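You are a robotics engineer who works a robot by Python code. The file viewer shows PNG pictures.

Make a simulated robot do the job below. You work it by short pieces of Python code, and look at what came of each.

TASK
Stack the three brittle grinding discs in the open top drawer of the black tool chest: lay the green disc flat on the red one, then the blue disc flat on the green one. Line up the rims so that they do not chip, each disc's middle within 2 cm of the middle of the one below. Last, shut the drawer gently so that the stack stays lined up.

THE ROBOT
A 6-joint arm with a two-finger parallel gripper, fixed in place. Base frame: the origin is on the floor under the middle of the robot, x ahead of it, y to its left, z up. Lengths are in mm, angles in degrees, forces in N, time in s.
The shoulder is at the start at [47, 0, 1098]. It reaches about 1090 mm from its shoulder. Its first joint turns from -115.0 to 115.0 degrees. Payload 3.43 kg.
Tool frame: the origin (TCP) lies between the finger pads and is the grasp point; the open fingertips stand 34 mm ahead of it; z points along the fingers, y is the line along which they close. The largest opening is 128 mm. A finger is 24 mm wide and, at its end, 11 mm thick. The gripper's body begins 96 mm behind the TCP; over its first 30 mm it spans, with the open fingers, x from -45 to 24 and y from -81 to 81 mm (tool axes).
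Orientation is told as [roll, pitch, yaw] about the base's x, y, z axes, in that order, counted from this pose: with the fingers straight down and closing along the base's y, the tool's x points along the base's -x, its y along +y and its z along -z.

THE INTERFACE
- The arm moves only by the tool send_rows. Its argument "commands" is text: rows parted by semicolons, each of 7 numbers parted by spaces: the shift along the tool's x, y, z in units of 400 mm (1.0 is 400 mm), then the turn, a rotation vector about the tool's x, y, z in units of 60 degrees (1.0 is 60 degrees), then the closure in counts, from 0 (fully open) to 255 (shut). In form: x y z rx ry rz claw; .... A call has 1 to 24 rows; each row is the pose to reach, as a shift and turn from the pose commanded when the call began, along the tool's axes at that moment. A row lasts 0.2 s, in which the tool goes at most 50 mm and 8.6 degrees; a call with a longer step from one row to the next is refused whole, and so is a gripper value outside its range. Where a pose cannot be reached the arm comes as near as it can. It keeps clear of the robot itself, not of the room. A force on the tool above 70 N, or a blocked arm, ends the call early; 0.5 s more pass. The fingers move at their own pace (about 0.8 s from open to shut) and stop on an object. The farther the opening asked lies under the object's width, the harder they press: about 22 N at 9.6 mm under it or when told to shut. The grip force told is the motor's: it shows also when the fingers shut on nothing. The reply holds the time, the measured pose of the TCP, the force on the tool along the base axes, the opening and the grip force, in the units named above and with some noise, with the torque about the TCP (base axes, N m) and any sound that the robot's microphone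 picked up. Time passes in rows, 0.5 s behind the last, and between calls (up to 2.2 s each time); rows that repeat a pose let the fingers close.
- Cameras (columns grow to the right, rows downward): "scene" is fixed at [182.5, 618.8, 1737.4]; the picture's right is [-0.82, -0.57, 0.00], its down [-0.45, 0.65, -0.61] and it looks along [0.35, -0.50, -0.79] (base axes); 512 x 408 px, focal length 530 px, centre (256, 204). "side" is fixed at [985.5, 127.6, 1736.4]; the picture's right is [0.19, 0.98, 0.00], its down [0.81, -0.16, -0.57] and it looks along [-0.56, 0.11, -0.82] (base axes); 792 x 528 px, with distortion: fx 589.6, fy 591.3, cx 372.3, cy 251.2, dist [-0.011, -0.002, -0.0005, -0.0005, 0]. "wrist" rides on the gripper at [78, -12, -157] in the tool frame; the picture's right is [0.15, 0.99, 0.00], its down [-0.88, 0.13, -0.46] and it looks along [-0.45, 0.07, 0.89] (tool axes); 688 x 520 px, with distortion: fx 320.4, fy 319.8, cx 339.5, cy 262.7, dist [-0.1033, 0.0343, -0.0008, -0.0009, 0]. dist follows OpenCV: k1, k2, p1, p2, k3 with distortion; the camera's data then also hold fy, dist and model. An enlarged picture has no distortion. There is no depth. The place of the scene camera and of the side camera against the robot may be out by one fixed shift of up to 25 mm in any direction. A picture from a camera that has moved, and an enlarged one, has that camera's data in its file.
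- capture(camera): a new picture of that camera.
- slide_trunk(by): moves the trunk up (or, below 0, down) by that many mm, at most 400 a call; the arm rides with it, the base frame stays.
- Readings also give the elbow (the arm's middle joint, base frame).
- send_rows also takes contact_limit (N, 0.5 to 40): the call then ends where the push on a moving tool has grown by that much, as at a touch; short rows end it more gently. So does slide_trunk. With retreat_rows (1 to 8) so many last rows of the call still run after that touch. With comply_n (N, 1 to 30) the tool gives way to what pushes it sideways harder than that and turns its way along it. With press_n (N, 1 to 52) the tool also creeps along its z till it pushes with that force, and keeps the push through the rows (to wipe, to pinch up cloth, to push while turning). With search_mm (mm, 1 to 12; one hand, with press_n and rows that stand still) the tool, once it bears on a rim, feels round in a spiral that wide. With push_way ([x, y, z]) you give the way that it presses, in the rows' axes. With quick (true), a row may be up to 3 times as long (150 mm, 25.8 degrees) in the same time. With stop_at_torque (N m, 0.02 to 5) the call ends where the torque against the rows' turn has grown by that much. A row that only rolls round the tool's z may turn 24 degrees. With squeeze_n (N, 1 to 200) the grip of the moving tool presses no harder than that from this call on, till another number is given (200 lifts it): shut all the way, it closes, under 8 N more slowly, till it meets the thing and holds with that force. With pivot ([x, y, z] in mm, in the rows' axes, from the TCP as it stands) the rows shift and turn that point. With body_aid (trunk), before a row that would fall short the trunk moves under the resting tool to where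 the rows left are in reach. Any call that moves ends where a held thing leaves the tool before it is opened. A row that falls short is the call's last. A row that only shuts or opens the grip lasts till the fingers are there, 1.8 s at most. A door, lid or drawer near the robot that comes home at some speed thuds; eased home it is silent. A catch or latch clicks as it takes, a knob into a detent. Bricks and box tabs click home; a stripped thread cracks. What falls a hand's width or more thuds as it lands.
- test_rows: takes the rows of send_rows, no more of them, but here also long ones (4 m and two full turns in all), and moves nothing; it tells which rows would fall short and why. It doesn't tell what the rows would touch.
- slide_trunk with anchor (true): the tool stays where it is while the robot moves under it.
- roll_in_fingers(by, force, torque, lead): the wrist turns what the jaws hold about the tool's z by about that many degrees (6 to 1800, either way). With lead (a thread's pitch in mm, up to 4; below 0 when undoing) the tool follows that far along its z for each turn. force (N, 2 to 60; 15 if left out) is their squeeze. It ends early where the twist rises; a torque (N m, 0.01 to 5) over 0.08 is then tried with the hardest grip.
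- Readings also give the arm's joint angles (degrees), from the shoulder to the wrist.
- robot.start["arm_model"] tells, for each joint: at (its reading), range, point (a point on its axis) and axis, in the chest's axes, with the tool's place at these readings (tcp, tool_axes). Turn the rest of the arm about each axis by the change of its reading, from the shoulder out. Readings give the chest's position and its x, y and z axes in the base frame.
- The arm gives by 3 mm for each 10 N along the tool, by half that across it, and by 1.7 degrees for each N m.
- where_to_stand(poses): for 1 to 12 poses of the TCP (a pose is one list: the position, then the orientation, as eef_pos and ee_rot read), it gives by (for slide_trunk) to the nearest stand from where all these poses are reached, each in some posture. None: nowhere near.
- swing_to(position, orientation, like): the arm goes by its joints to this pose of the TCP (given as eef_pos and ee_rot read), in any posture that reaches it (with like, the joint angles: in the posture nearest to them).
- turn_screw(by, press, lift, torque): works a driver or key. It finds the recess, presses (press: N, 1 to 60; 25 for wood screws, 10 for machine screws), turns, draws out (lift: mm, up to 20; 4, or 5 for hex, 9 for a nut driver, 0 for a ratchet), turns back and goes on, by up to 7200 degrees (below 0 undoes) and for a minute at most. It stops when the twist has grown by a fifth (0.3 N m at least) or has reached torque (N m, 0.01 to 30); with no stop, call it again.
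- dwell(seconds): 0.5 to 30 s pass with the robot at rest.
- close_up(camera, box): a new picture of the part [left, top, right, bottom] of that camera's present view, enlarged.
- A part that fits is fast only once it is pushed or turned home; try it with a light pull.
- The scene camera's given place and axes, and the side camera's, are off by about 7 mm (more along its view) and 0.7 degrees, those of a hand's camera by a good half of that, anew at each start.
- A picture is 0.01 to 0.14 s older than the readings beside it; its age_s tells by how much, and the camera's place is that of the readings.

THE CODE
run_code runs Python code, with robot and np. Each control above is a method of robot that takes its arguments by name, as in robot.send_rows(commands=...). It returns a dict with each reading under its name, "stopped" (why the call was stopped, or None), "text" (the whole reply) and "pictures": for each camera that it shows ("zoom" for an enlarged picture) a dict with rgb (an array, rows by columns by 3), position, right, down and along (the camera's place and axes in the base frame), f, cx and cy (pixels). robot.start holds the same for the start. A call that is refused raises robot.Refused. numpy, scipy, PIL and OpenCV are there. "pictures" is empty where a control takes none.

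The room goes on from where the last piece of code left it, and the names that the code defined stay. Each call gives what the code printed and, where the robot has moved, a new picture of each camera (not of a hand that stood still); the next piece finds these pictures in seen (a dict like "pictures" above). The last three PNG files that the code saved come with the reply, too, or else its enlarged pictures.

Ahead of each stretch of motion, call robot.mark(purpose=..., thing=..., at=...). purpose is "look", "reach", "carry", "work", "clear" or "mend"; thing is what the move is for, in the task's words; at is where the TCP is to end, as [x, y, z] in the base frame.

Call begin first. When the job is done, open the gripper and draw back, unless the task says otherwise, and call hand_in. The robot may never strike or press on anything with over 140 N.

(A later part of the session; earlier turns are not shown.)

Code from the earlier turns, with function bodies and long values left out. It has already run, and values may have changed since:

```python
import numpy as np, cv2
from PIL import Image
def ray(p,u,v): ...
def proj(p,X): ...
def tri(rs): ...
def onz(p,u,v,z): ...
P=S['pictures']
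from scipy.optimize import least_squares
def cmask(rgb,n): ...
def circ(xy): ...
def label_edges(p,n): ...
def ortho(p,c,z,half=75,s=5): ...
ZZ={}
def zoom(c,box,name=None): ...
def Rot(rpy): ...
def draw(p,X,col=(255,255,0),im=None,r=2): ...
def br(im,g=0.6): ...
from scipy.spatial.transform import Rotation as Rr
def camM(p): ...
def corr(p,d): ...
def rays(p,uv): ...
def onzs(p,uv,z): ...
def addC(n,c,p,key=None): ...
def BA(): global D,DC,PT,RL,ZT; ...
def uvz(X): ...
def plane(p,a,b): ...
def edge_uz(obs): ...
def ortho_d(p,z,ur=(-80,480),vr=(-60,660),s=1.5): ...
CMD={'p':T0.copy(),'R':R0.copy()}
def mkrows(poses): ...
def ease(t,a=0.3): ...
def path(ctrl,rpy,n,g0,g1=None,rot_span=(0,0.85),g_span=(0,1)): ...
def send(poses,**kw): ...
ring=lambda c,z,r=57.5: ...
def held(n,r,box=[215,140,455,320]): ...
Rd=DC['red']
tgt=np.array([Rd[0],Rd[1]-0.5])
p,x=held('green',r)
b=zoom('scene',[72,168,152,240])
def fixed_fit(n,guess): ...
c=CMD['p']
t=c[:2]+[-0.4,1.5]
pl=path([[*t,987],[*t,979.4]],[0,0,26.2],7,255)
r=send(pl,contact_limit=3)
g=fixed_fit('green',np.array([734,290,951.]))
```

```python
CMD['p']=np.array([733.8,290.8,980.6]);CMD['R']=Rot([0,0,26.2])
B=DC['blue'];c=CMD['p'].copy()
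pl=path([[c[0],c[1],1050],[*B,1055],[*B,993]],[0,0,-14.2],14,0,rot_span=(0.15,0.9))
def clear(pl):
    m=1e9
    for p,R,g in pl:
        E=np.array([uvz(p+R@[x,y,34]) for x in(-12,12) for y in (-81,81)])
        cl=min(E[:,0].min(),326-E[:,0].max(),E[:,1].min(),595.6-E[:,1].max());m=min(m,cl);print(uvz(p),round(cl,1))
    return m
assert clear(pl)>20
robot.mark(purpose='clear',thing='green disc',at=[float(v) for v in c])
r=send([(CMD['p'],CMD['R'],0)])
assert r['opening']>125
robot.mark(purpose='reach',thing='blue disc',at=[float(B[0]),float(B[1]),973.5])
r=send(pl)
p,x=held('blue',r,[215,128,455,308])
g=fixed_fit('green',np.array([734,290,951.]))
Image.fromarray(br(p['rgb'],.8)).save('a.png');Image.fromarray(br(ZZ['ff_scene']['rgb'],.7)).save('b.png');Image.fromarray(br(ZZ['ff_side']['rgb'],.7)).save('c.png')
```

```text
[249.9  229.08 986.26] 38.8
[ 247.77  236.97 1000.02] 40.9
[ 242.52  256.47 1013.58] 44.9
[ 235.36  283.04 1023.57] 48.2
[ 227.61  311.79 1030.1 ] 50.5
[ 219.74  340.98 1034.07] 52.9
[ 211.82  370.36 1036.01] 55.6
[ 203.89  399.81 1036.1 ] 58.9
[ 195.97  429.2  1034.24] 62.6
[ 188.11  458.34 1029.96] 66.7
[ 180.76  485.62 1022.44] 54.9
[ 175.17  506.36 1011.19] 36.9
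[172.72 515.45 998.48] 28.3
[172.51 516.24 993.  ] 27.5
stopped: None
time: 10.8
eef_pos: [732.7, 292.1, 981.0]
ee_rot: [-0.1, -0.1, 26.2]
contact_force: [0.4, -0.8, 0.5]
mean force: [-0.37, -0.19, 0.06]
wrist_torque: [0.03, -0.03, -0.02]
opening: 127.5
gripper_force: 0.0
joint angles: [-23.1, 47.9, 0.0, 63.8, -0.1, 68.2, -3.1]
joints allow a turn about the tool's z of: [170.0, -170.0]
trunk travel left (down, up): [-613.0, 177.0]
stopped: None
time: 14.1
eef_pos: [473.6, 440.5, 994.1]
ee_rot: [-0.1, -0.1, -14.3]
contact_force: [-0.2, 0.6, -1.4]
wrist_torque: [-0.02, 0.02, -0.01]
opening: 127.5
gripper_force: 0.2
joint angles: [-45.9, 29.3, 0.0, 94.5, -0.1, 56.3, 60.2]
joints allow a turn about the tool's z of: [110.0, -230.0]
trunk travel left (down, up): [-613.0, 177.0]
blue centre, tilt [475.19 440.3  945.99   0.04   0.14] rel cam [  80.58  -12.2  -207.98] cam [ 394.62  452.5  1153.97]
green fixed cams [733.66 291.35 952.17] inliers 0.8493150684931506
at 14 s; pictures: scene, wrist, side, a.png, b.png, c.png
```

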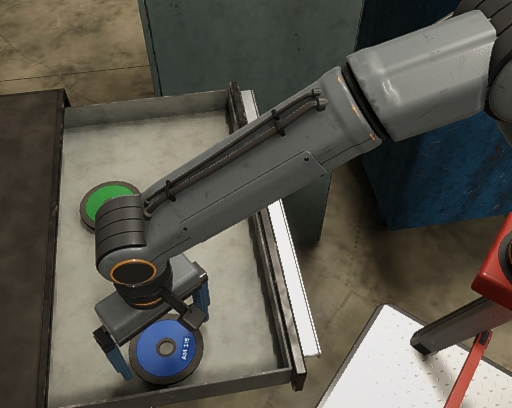

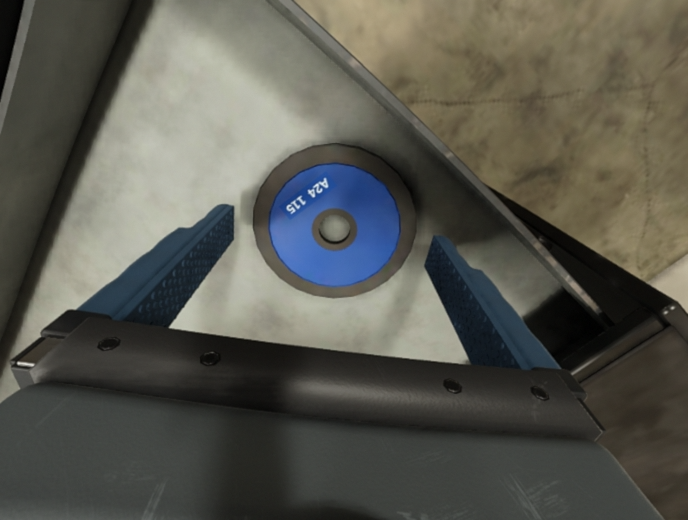

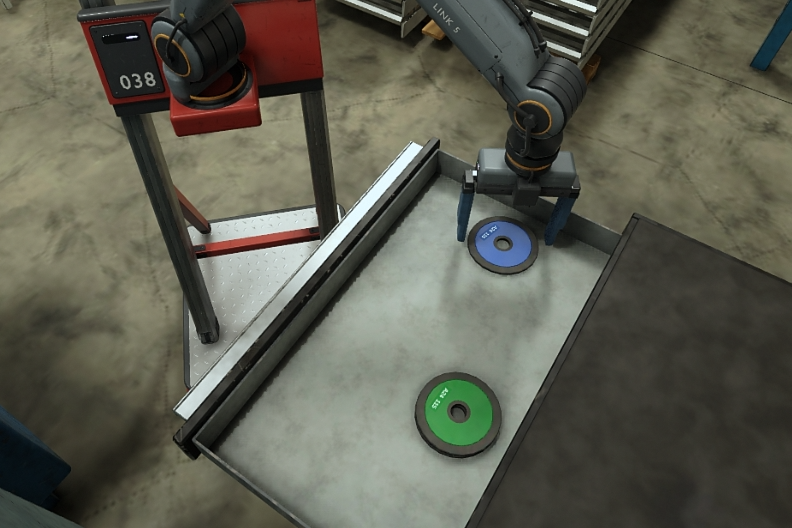

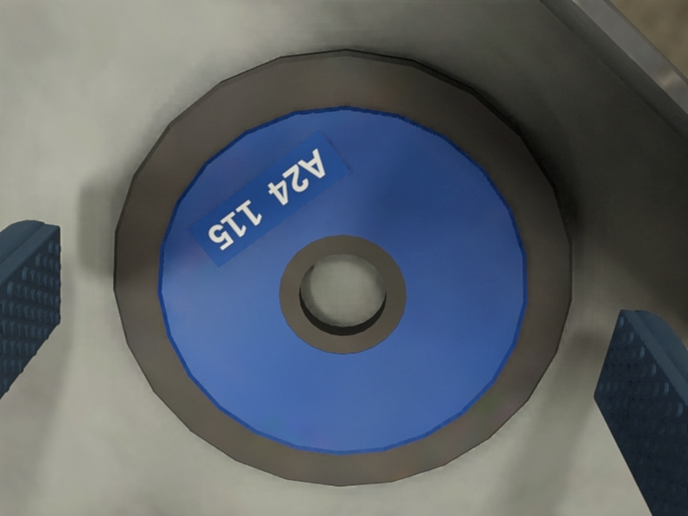

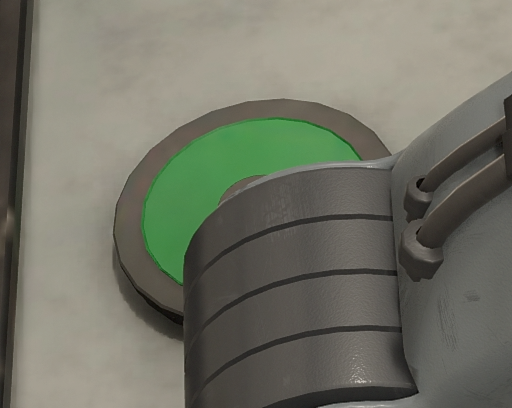

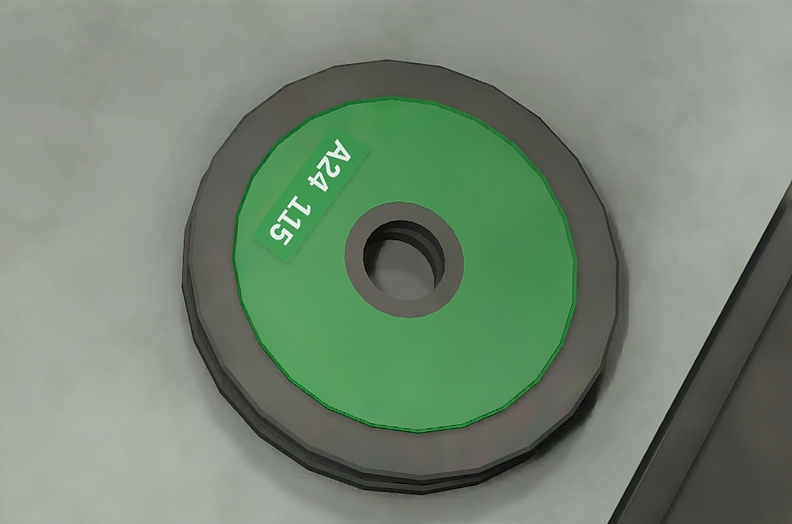

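```python
GS=g.copy()
c=CMD['p'].copy()
r=send(path([c+[0.8,0.2,-20.4]],[0,0,-14.2],6,0),contact_limit=3)
p,x=held('blue',r)
rel=x[2]-corr(p,D['wrist'])['position'][2]
if r['stopped'] is None and abs(rel+187.3)<1.3:
    r=send([(CMD['p'],CMD['R'],255)],squeeze_n=14)
    p,x=held('blue',r)
b=zoom('side',[450,205,570,285])
Image.fromarray(br(p['rgb'],.8)).save('a.png');Image.fromarray(br(b['rgb'],.8)).save('b.png')
```

```text
stopped: None
time: 15.6
eef_pos: [476.8, 440.4, 974.0]
ee_rot: [0.0, -0.1, -14.2]
contact_force: [-2.1, -0.8, 3.6]
wrist_torque: [0.12, -0.04, 0.01]
opening: 127.4
gripper_force: 0.0
joint angles: [-45.8, 30.8, 0.0, 95.1, 0.0, 54.1, 60.0]
joints allow a turn about the tool's z of: [110.0, -230.0]
trunk travel left (down, up): [-613.0, 177.0]
blue centre, tilt [476.38 439.86 944.98   0.05   0.16] rel cam [  79.06  -12.73 -187.7 ] cam [ 397.32  452.59 1132.68]
stopped: None
time: 16.9
eef_pos: [476.6, 440.9, 974.3]
ee_rot: [-0.1, 0.0, -14.4]
contact_force: [-0.2, -2.7, 5.7]
mean force: [0.06, 0.2, 3.43]
wrist_torque: [0.24, -0.06, -0.02]
opening: 113.8
gripper_force: 12.9
joint angles: [-45.8, 30.9, 0.0, 95.0, -0.1, 54.2, 60.1]
joints allow a turn about the tool's z of: [110.0, -230.0]
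trunk travel left (down, up): [-613.0, 177.0]
blue centre, tilt [475.17 440.7  945.56   0.2    0.06] rel cam [  78.66  -12.1  -187.71] cam [ 396.52  452.79 1133.28]
at 17 s; pictures: scene, wrist, side, a.png, b.png
```

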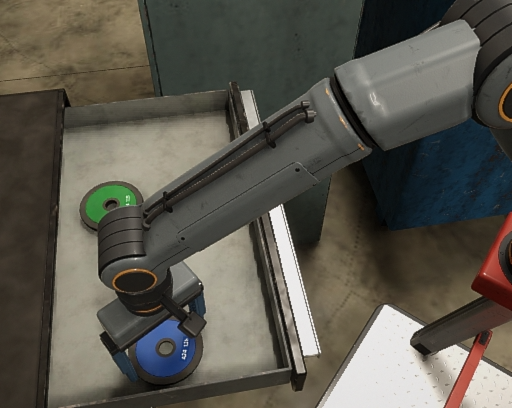

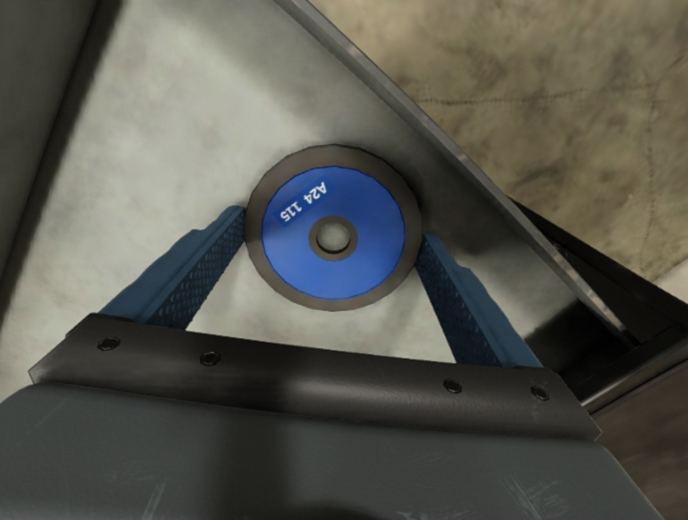

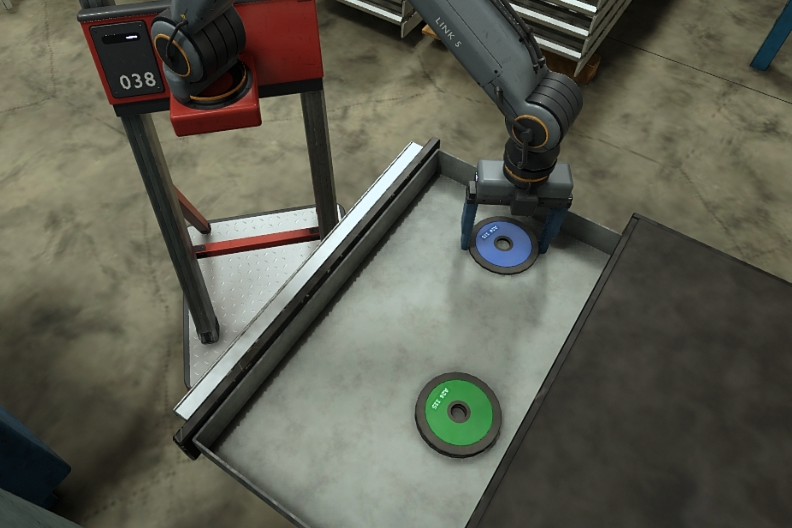

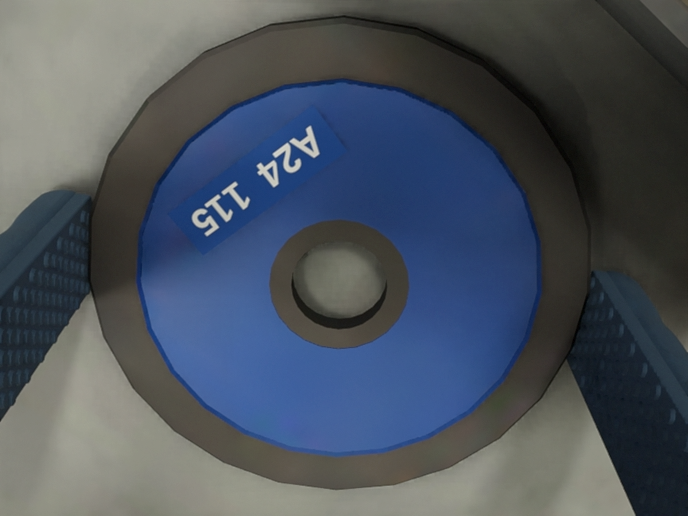

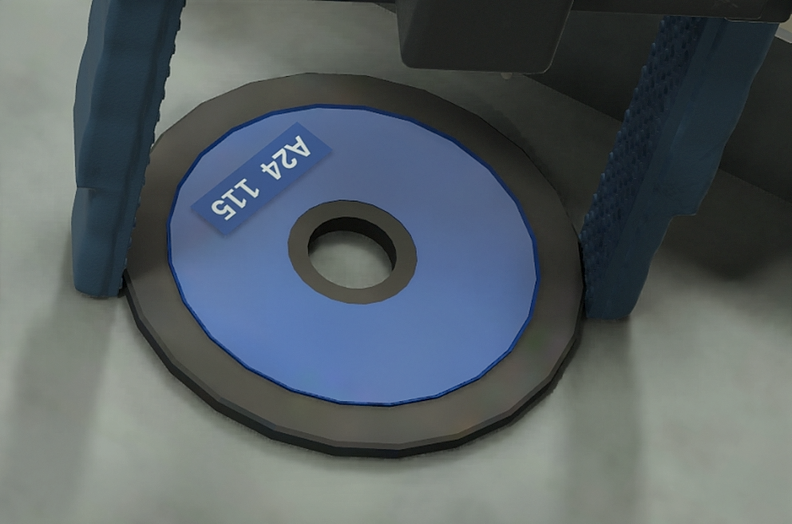

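```python
tgt=np.array([734.6,291.0])
robot.mark(purpose='carry',thing='blue disc',at=[float(tgt[0]),float(tgt[1]),987.5])
c=CMD['p'].copy()
pl=path([[c[0],c[1],1030],[*tgt,1032],[*tgt,998]],[0,0,12],17,255,rot_span=(0.15,0.85))
assert clear(pl)>18
r=send(pl)
p,x=held('blue',r)
g=fixed_fit('blue',x[:3]);print(GS-g,CMD['p'])
Image.fromarray(br(p['rgb'],.8)).save('a.png');Image.fromarray(br(ZZ['ff_scene']['rgb'],.7)).resize((1024,816)).save('b.png')
```

```text
[173.33 515.4  976.3 ] 28.3
[174.68 510.39 985.54] 33.3
[178.18 497.38 995.28] 46.2
[ 183.27  478.52 1003.2 ] 63.8
[ 189.18  456.56 1009.19] 63.1
[ 195.33  433.75 1013.5 ] 58.7
[ 201.53  410.75 1016.56] 54.6
[ 207.76  387.65 1018.64] 50.5
[ 214.    364.49 1019.89] 46.6
[ 220.25  341.3  1020.35] 42.9
[ 226.5   318.12 1020.01] 39.3
[ 232.74  294.96 1018.75] 35.7
[ 238.82  272.38 1016.37] 31.8
[ 244.21  252.38 1012.69] 27.6
[ 248.32  237.13 1007.63] 23.6
[ 250.51  229.01 1001.4 ] 21.4
[250.78 227.99 998.  ] 21.1
stopped: None
time: 20.8
eef_pos: [734.1, 291.0, 1000.1]
ee_rot: [0.0, 0.2, 12.0]
contact_force: [-0.2, -0.2, -0.9]
wrist_torque: [-0.01, -0.03, -0.07]
opening: 113.6
gripper_force: 13.1
joint angles: [-22.9, 47.5, 0.0, 62.0, 0.0, 70.6, 10.9]
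joints allow a turn about the tool's z of: [160.0, -180.0]
trunk travel left (down, up): [-613.0, 177.0]
blue centre, tilt [732.08 290.22 970.86   0.05   0.33] rel cam [  75.37   23.69 -187.82] cam [ 656.71  266.53 1158.68]
blue fixed cams [733.5  290.17 969.69] inliers 0.5516637478108581
[  0.16   1.18 -17.52] [734.6 291.  998. ]
at 21 s; pictures: scene, wrist, side, a.png, b.png
```

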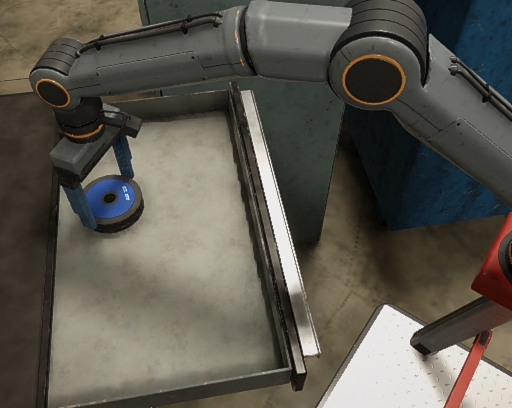

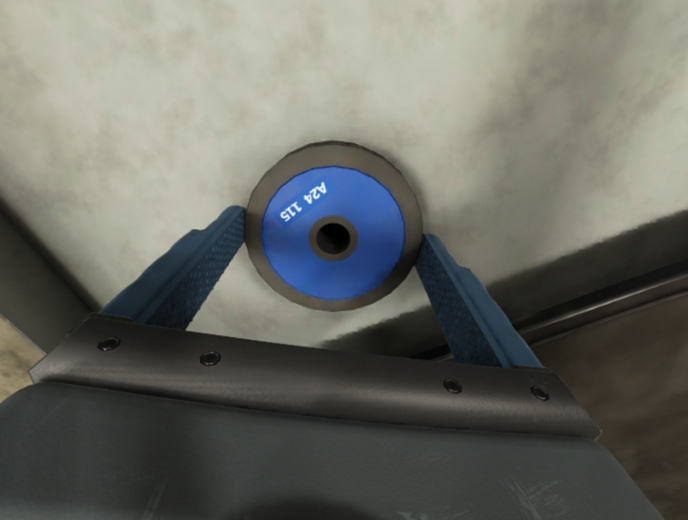

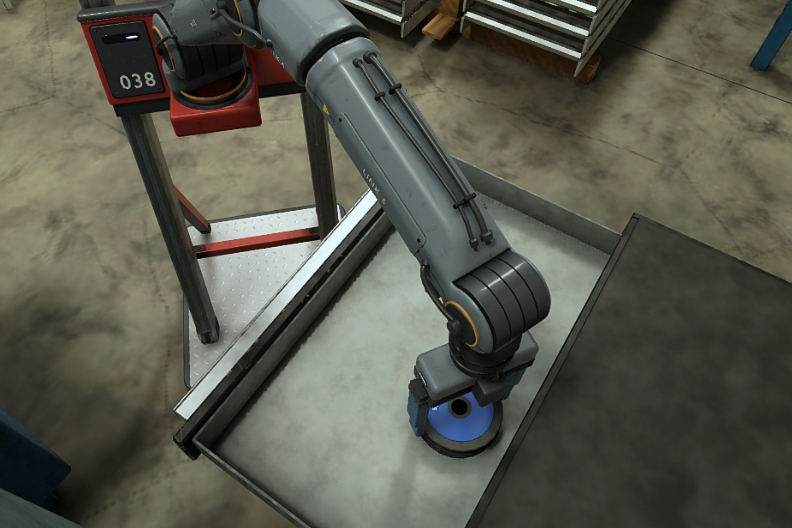

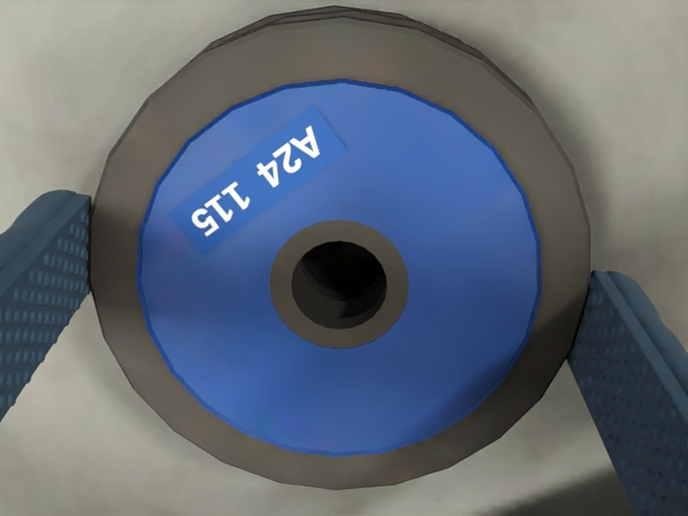

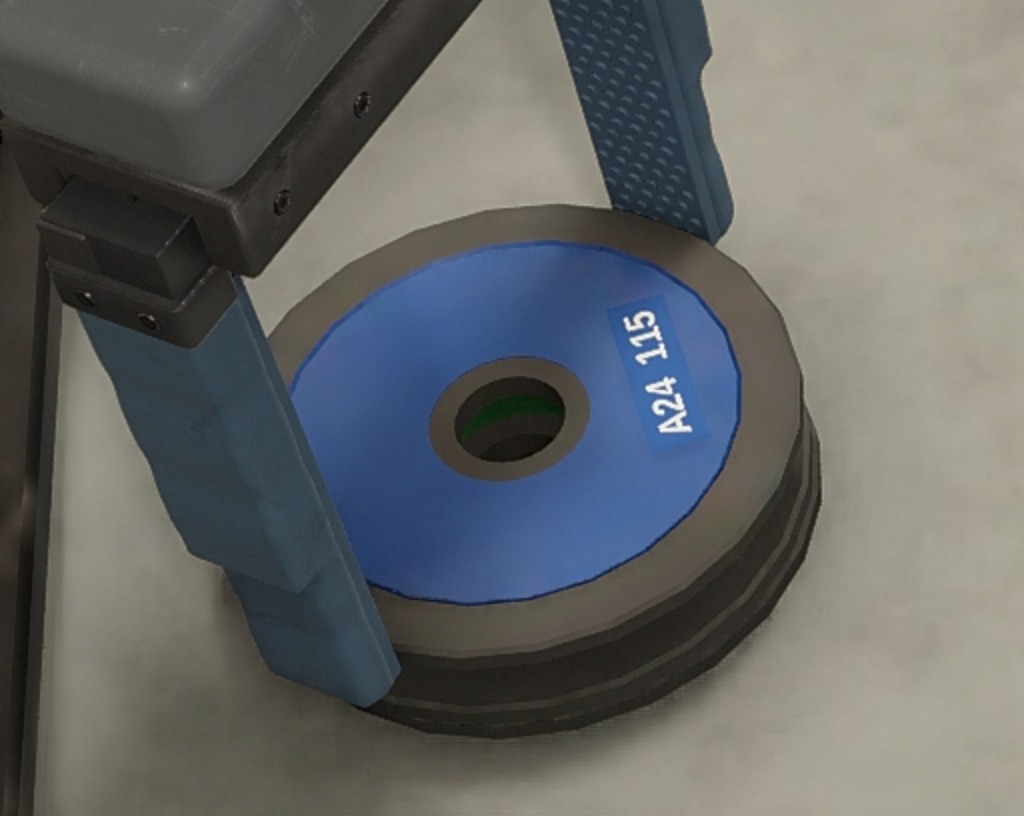

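```python
c=CMD['p'].copy();t=c+[0.2,0.3,-11.6]
r=send(path([t],[0,0,12],7,255),contact_limit=3)
g=fixed_fit('blue',np.array([734,290,959.]));print(GS-g,CMD['p'],t)
Image.fromarray(br(ZZ['ff_scene']['rgb'],.7)).resize((1024,816)).save('a.png')
```

```text
stopped: None
time: 22.4
eef_pos: [734.8, 292.3, 987.7]
ee_rot: [-0.1, 0.3, 12.0]
contact_force: [-0.9, -0.3, 0.5]
wrist_torque: [-0.06, -0.05, -0.04]
opening: 113.6
gripper_force: 13.1
joint angles: [-23.0, 48.1, 0.0, 62.4, 0.0, 69.6, 11.1]
joints allow a turn about the tool's z of: [160.0, -180.0]
trunk travel left (down, up): [-613.0, 177.0]
blue fixed cams [733.71 291.2  959.25] inliers 0.5719424460431655
[-0.06  0.15 -7.08] [734.8 291.3 986.4] [734.8 291.3 986.4]
at 22 s; pictures: scene, wrist, side, a.png
```

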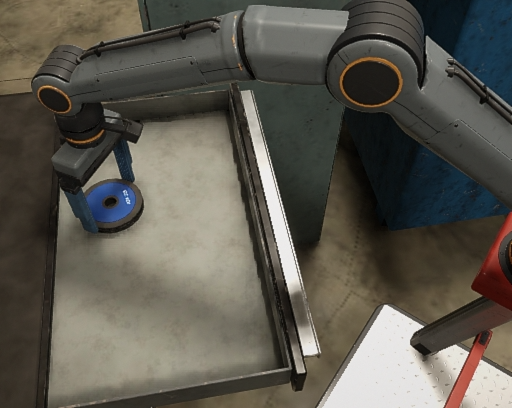

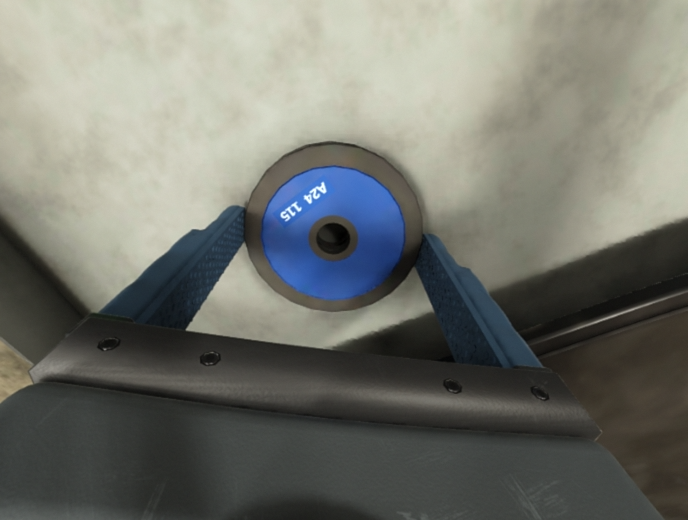

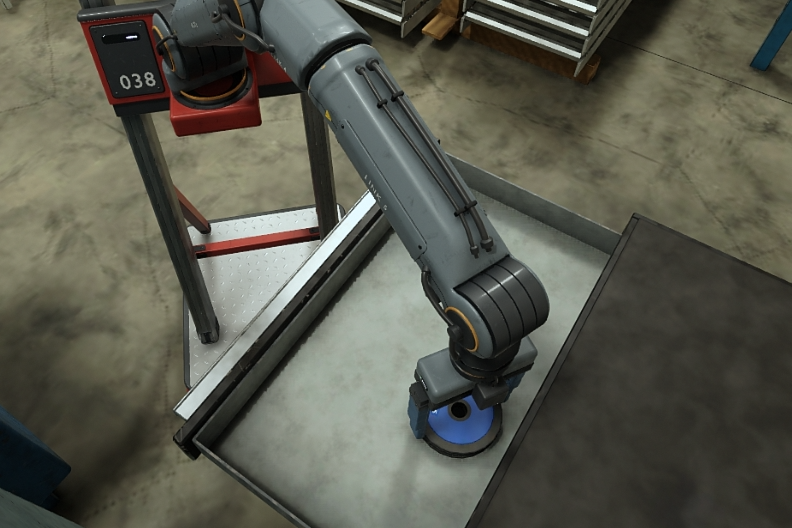

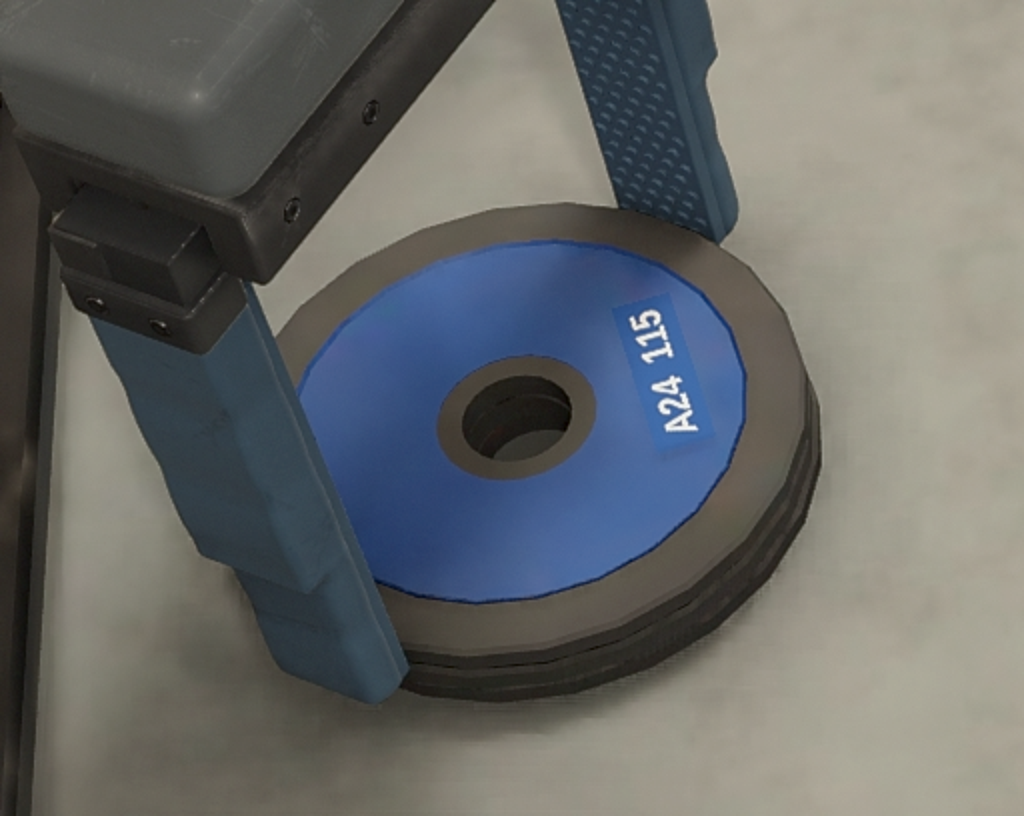

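```python
V=PT['wL']-PT['wR'];V[2]=0;V/=np.linalg.norm(V);U=np.array([V[1],-V[0],0]);O=PT['wR'].copy();O[2]=0
YAW=float(np.degrees(np.arctan2(U[1],U[0])))
def W(u,v,z): return O+u*U+v*V+np.array([0,0,z])
q=corr(ZZ['sd_C'],D['side'])
for uv in [(420,117),(411,135),(403,148),(457,152)]: print(uv,uvz(onzs(q,uv,1021.5)[0]))
q=corr(ZZ['sd_L'],D['side']);print('panel back',uvz(onzs(q,(397,138),998)[0]),'wall outer',uvz(onzs(q,(380,188),991.7)[0]))
q=corr(ZZ['w_R'],D['wrist']);print('lip lower edge',[uvz(onzs(q,(188,192),z)[0]) for z in (985,980,975,970)])
q=corr(ZZ['sc_L'],D['scene']);print('lip lower edge',[uvz(onzs(q,(354,196),z)[0]) for z in (985,980,975,970)])
c=CMD['p'].copy()
pl=path([[c[0],c[1],1110],W(20,290,1090),W(-115,298,1125),W(-72,298,1002)],[0,0,YAW],16,0,rot_span=(0.15,0.75))
for p,R,g in pl:
    E=np.array([uvz(p+R@[x,y,34]) for x in(-12,12) for y in (-81,81)])
    print(uvz(p),'tip u',E[:,0].min().round(1),E[:,0].max().round(1),'tip z',E[0,2].round(1))
print(robot.test_rows(commands=mkrows(pl+[(W(u,298,1002),Rot([0,0,YAW]),0) for u in (0,100,200,300)]))['text'])
```

```text
(420, 117) [ 325.94  621.42 1021.5 ]
(411, 135) [ 326.07  615.11 1021.5 ]
(403, 148) [ 325.88  610.39 1021.5 ]
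(457, 152) [ 336.61  616.19 1021.5 ]
panel back [ -5.81 610.33 998.  ] wall outer [ -2.98 597.8  991.7 ]
lip lower edge [array([-52.25,  16.13, 985.  ]), array([-51.2 ,  13.73, 980.  ]), array([-50.15,  11.33, 975.  ]), array([-49.09,   8.93, 970.  ])]
lip lower edge [array([-46.46, 587.87, 985.  ]), array([-47.45, 586.08, 980.  ]), array([-48.45, 584.3 , 975.  ]), array([-49.44, 582.52, 970.  ])]
[251.25 227.85 992.3 ] tip u 197.1 305.4 tip z 958.3
[ 248.21  228.65 1008.86] tip u 194.1 302.3 tip z 974.9
[ 236.15  231.77 1031.62] tip u 182.5 289.8 tip z 997.6
[ 212.3   237.72 1052.7 ] tip u 161.4 263.2 tip z 1018.7
[ 181.25  245.17 1068.12] tip u 134.9 227.7 tip z 1034.1
[ 147.87  252.86 1078.55] tip u 106.8 189.0 tip z 1044.5
[ 113.57  260.44 1085.57] tip u 78.0 149.1 tip z 1051.6
[  78.79  267.79 1090.  ] tip u 49.0 108.6 tip z 1056.0
[  43.73  274.86 1092.08] tip u 19.8 67.6 tip z 1058.1
[   8.55  281.61 1091.51] tip u -9.5 26.6 tip z 1057.5
[ -26.39  287.94 1087.01] tip u -40.0 -12.8 tip z 1053.0
[ -59.01  293.55 1074.7 ] tip u -71.0 -47.0 tip z 1040.7
[ -77.72  296.98 1049.42] tip u -89.7 -65.7 tip z 1015.4
[ -77.85  297.87 1023.65] tip u -89.9 -65.9 tip z 989.6
[ -73.8   297.99 1007.43] tip u -85.8 -61.8 tip z 973.4
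[ -72.  298. 1002.] tip u -84.0 -60.0 tip z 968.0
every row is in reach
at 22 s; pictures: scene, wrist, side
```

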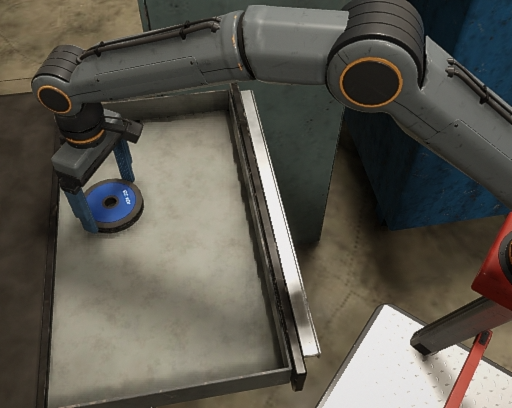

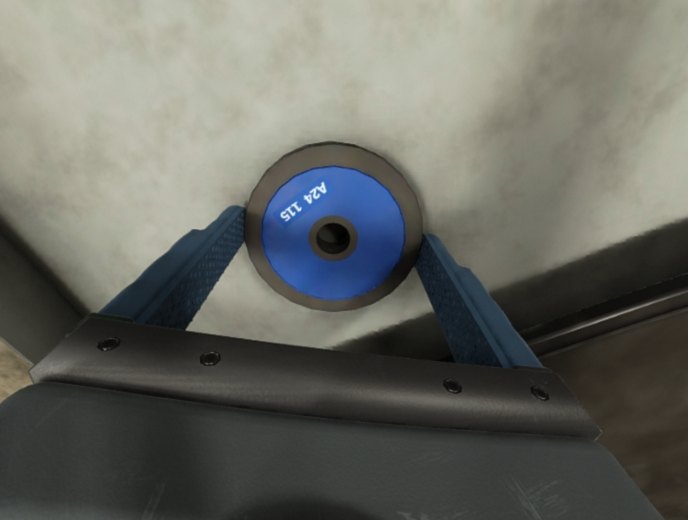

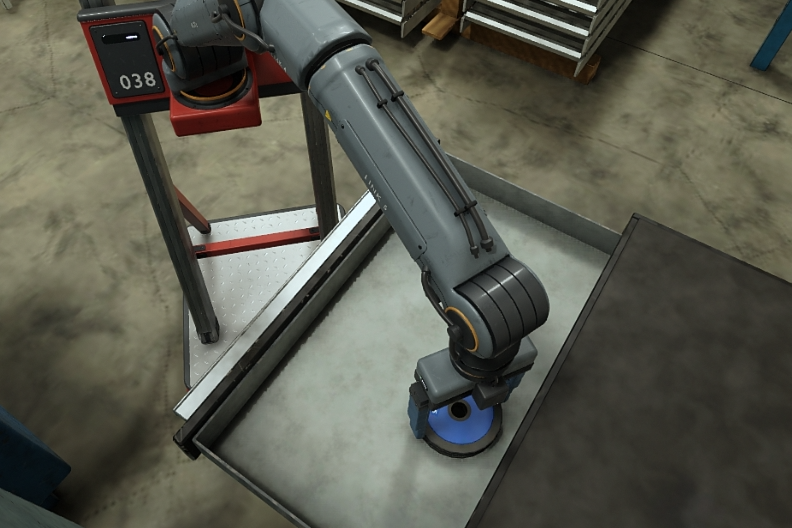

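```python
robot.mark(purpose='clear',thing='blue disc',at=[float(v) for v in CMD['p']])
r=send([(CMD['p'],CMD['R'],0)])
assert r['opening']>125
robot.mark(purpose='reach',thing='top drawer',at=[float(v) for v in pl[-1][0]])
r=send(pl)
BS=fixed_fit('blue',np.array([734,290,959.]));print('blue-green',BS-GS,'green-red',GS[:2]-DC['red'],uvz(r['eef_pos']))
Image.fromarray(br(ZZ['ff_scene']['rgb'],.6)).resize((1024,816)).save('a.png');Image.fromarray(br(ZZ['ff_side']['rgb'],.6)).save('b.png')
```

```text
stopped: None
time: 23.2
eef_pos: [735.2, 293.1, 986.4]
ee_rot: [-0.1, 0.3, 12.0]
contact_force: [0.4, -0.4, -0.2]
mean force: [-0.52, -0.25, 0.83]
wrist_torque: [0.01, -0.05, -0.01]
opening: 127.6
gripper_force: 0.1
joint angles: [-23.0, 48.2, 0.0, 62.5, 0.0, 69.5, 11.1]
joints allow a turn about the tool's z of: [160.0, -180.0]
trunk travel left (down, up): [-613.0, 177.0]
stopped: None
time: 26.7
eef_pos: [457.1, 112.7, 1003.4]
ee_rot: [0.0, 0.3, 44.6]
contact_force: [0.1, -0.5, -0.4]
wrist_torque: [0.0, 0.02, -0.01]
opening: 127.6
gripper_force: 0.0
joint angles: [-15.4, 6.7, 0.0, 126.2, -0.2, 47.2, -29.1]
joints allow a turn about the tool's z of: [200.0, -140.0]
trunk travel left (down, up): [-613.0, 177.0]
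blue fixed cams [734.   291.39 959.18] inliers 0.9961612284069098
blue-green [0.34 0.04 7.01] green-red [-0.52  1.5 ] [ -71.28  297.48 1003.4 ]
at 27 s; pictures: scene, wrist, side, a.png, b.png
```

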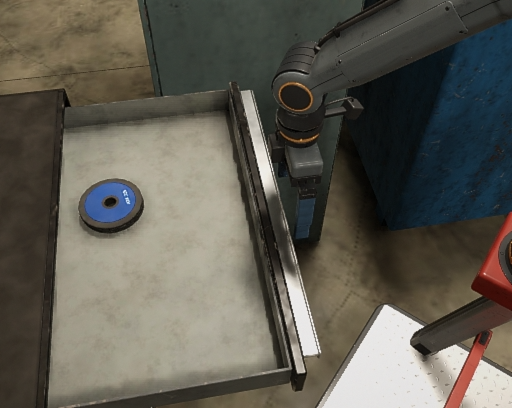

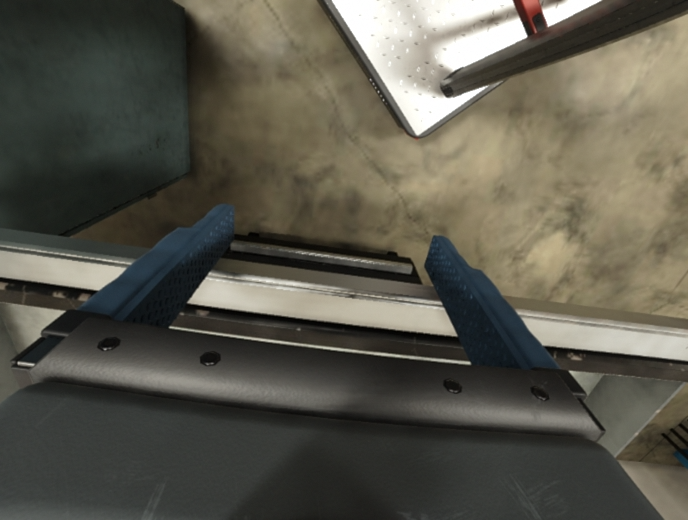

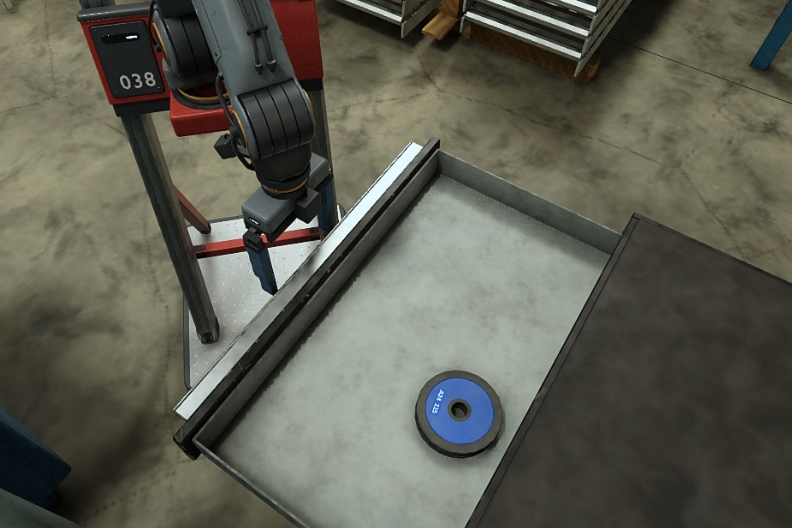

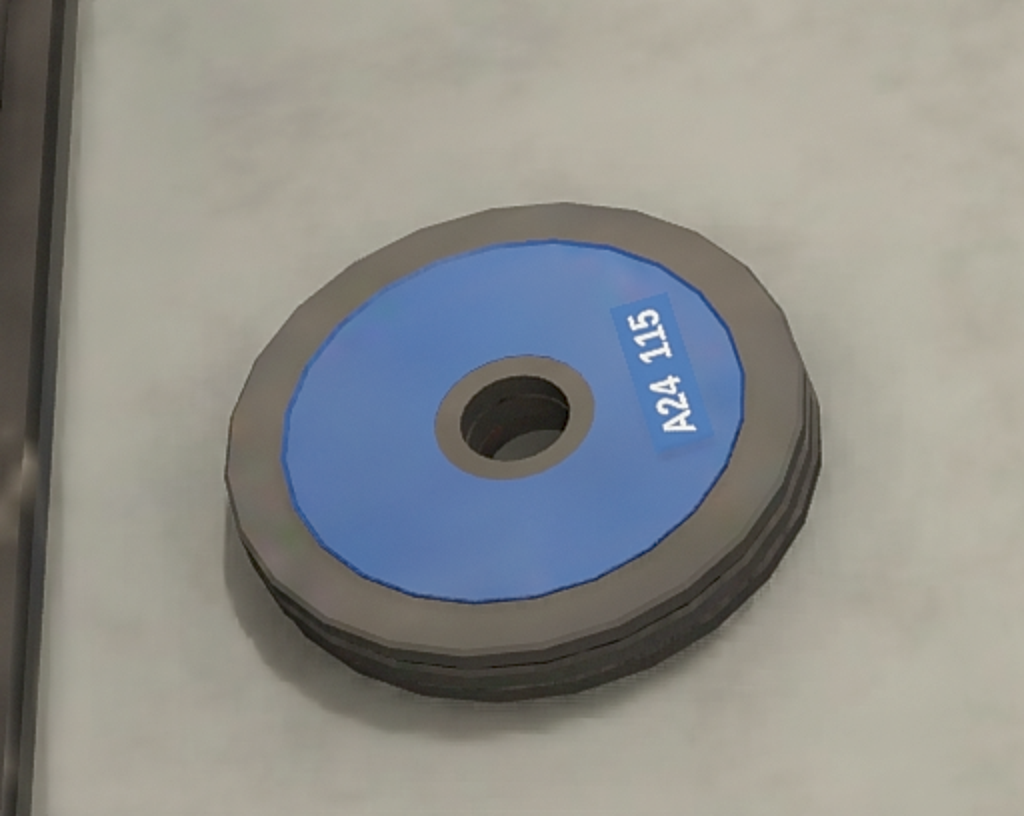

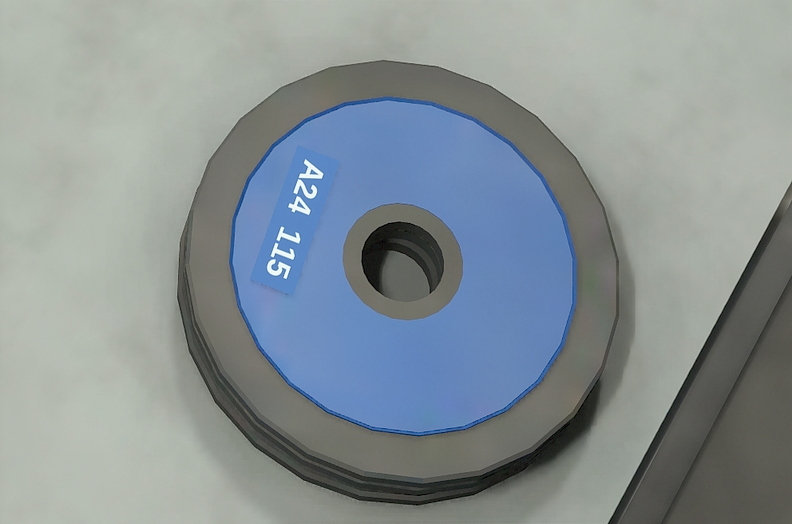

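```python
robot.mark(purpose='work',thing='top drawer',at=[float(v) for v in W(272,298,1002)])
r=send(path([W(-37,298,1002)],[0,0,YAW],8,0),contact_limit=25)
b=fixed_fit('blue',BS+24*U);print(uvz(b)-uvz(BS),uvz(r['eef_pos']))
Image.fromarray(br(ZZ['ff_scene']['rgb'],.6)).save('a.png')
```

```text
stopped: None
time: 28.7
eef_pos: [479.4, 137.2, 1002.6]
ee_rot: [0.0, 0.3, 44.9]
contact_force: [-3.0, -2.2, 0.3]
wrist_torque: [-0.01, 0.02, 0.12]
opening: 127.4
gripper_force: 0.0
joint angles: [-17.6, 10.2, 0.0, 121.8, -0.1, 48.2, -27.3]
joints allow a turn about the tool's z of: [200.0, -140.0]
trunk travel left (down, up): [-613.0, 177.0]
blue fixed cams [750.56 307.97 959.15] inliers 1.0
[23.43  0.03 -0.03] [ -38.19  299.08 1002.6 ]
at 29 s; pictures: scene, wrist, side, a.png
```

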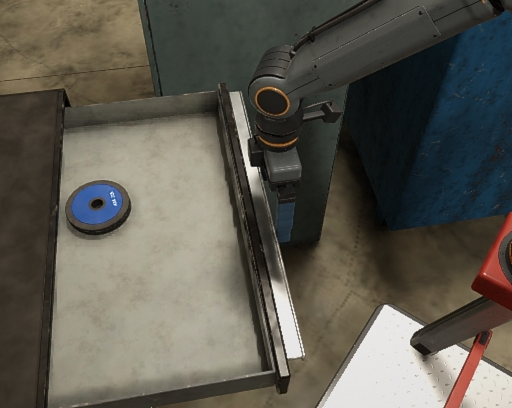

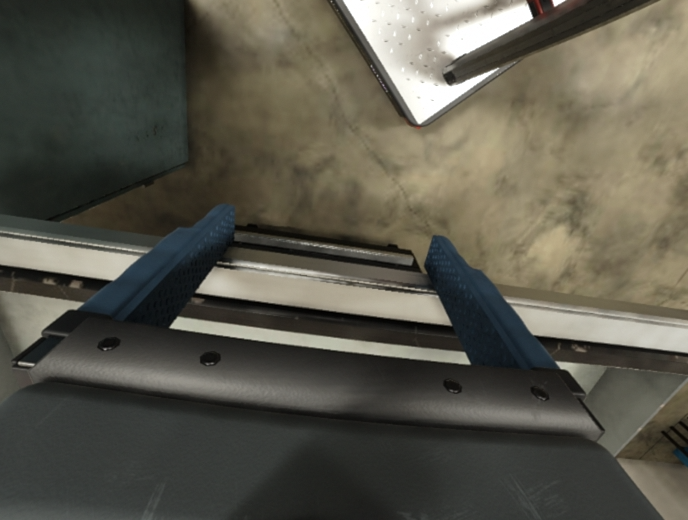

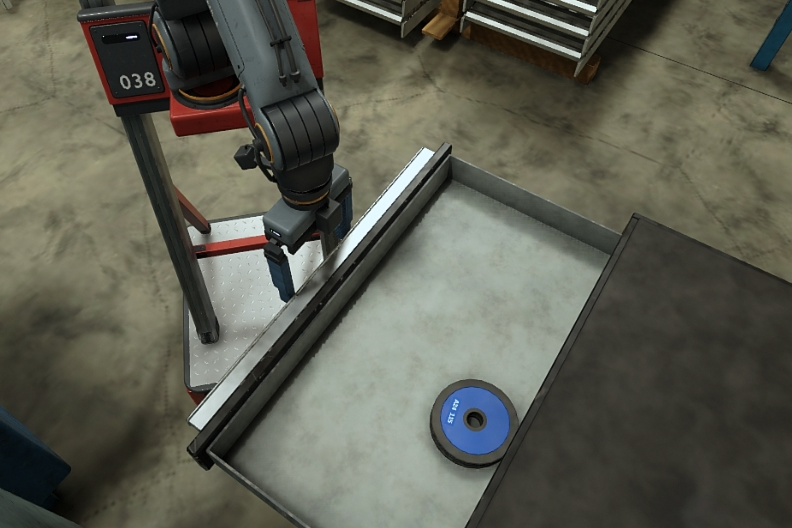

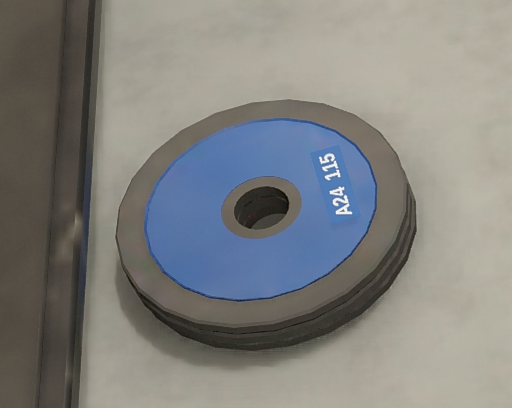

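```python
r=send(path([W(243,298,1002)],[0,0,YAW],24,0))
print(uvz(r['eef_pos']))
a=zoom('side',[570,195,690,275],'pre')
if r['stopped'] is None and np.linalg.norm(r['contact_force'])<15:
    us=[245,248,252,256,259.5,262.5]+list(np.arange(265,291,2.0))
    r=send([(W(u,298,1002),CMD['R'],0) for u in us],contact_limit=12)
    print(uvz(r['eef_pos']))
b=zoom('side',[570,185,690,265],'post');c=zoom('scene',[20,70,120,150],'post_sc')
Image.fromarray(br(np.vstack([a['rgb'],b['rgb']]),.7)).save('a.png');Image.fromarray(br(c['rgb'],.6)).resize((1024,816)).save('b.png')
```

```text
stopped: None
time: 33.7
eef_pos: [677.8, 334.5, 1002.8]
ee_rot: [0.0, 0.4, 44.9]
contact_force: [-3.5, -2.0, -0.3]
wrist_torque: [0.01, 0.04, 0.01]
opening: 127.8
gripper_force: 0.1
joint angles: [-28.0, 42.4, 0.0, 70.8, -0.1, 67.1, -17.0]
joints allow a turn about the tool's z of: [190.0, -150.0]
trunk travel left (down, up): [-613.0, 177.0]
[ 241.62  298.64 1002.8 ]
stopped: stopped in row 12: the force on the tool changed by as much as was asked; the commanded pose now lies on the row's line, as far along as the tool got
time: 36.6
eef_pos: [697.4, 353.7, 1001.6]
ee_rot: [0.0, 0.6, 45.0]
contact_force: [-3.2, -1.7, 1.0]
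wrist_torque: [-0.03, -0.05, -0.01]
opening: 127.8
gripper_force: 0.1
joint angles: [-28.6, 46.4, 0.0, 63.6, -0.2, 70.6, -16.3]
joints allow a turn about the tool's z of: [180.0, -150.0]
trunk travel left (down, up): [-613.0, 177.0]
heard: click
stopped in row 12: the force on the tool changed by as much as was asked; the commanded pose now lies on the row's line, as far along as the tool got
[ 269.05  298.39 1001.6 ]
at 37 s; pictures: scene, wrist, side, a.png, b.png
```

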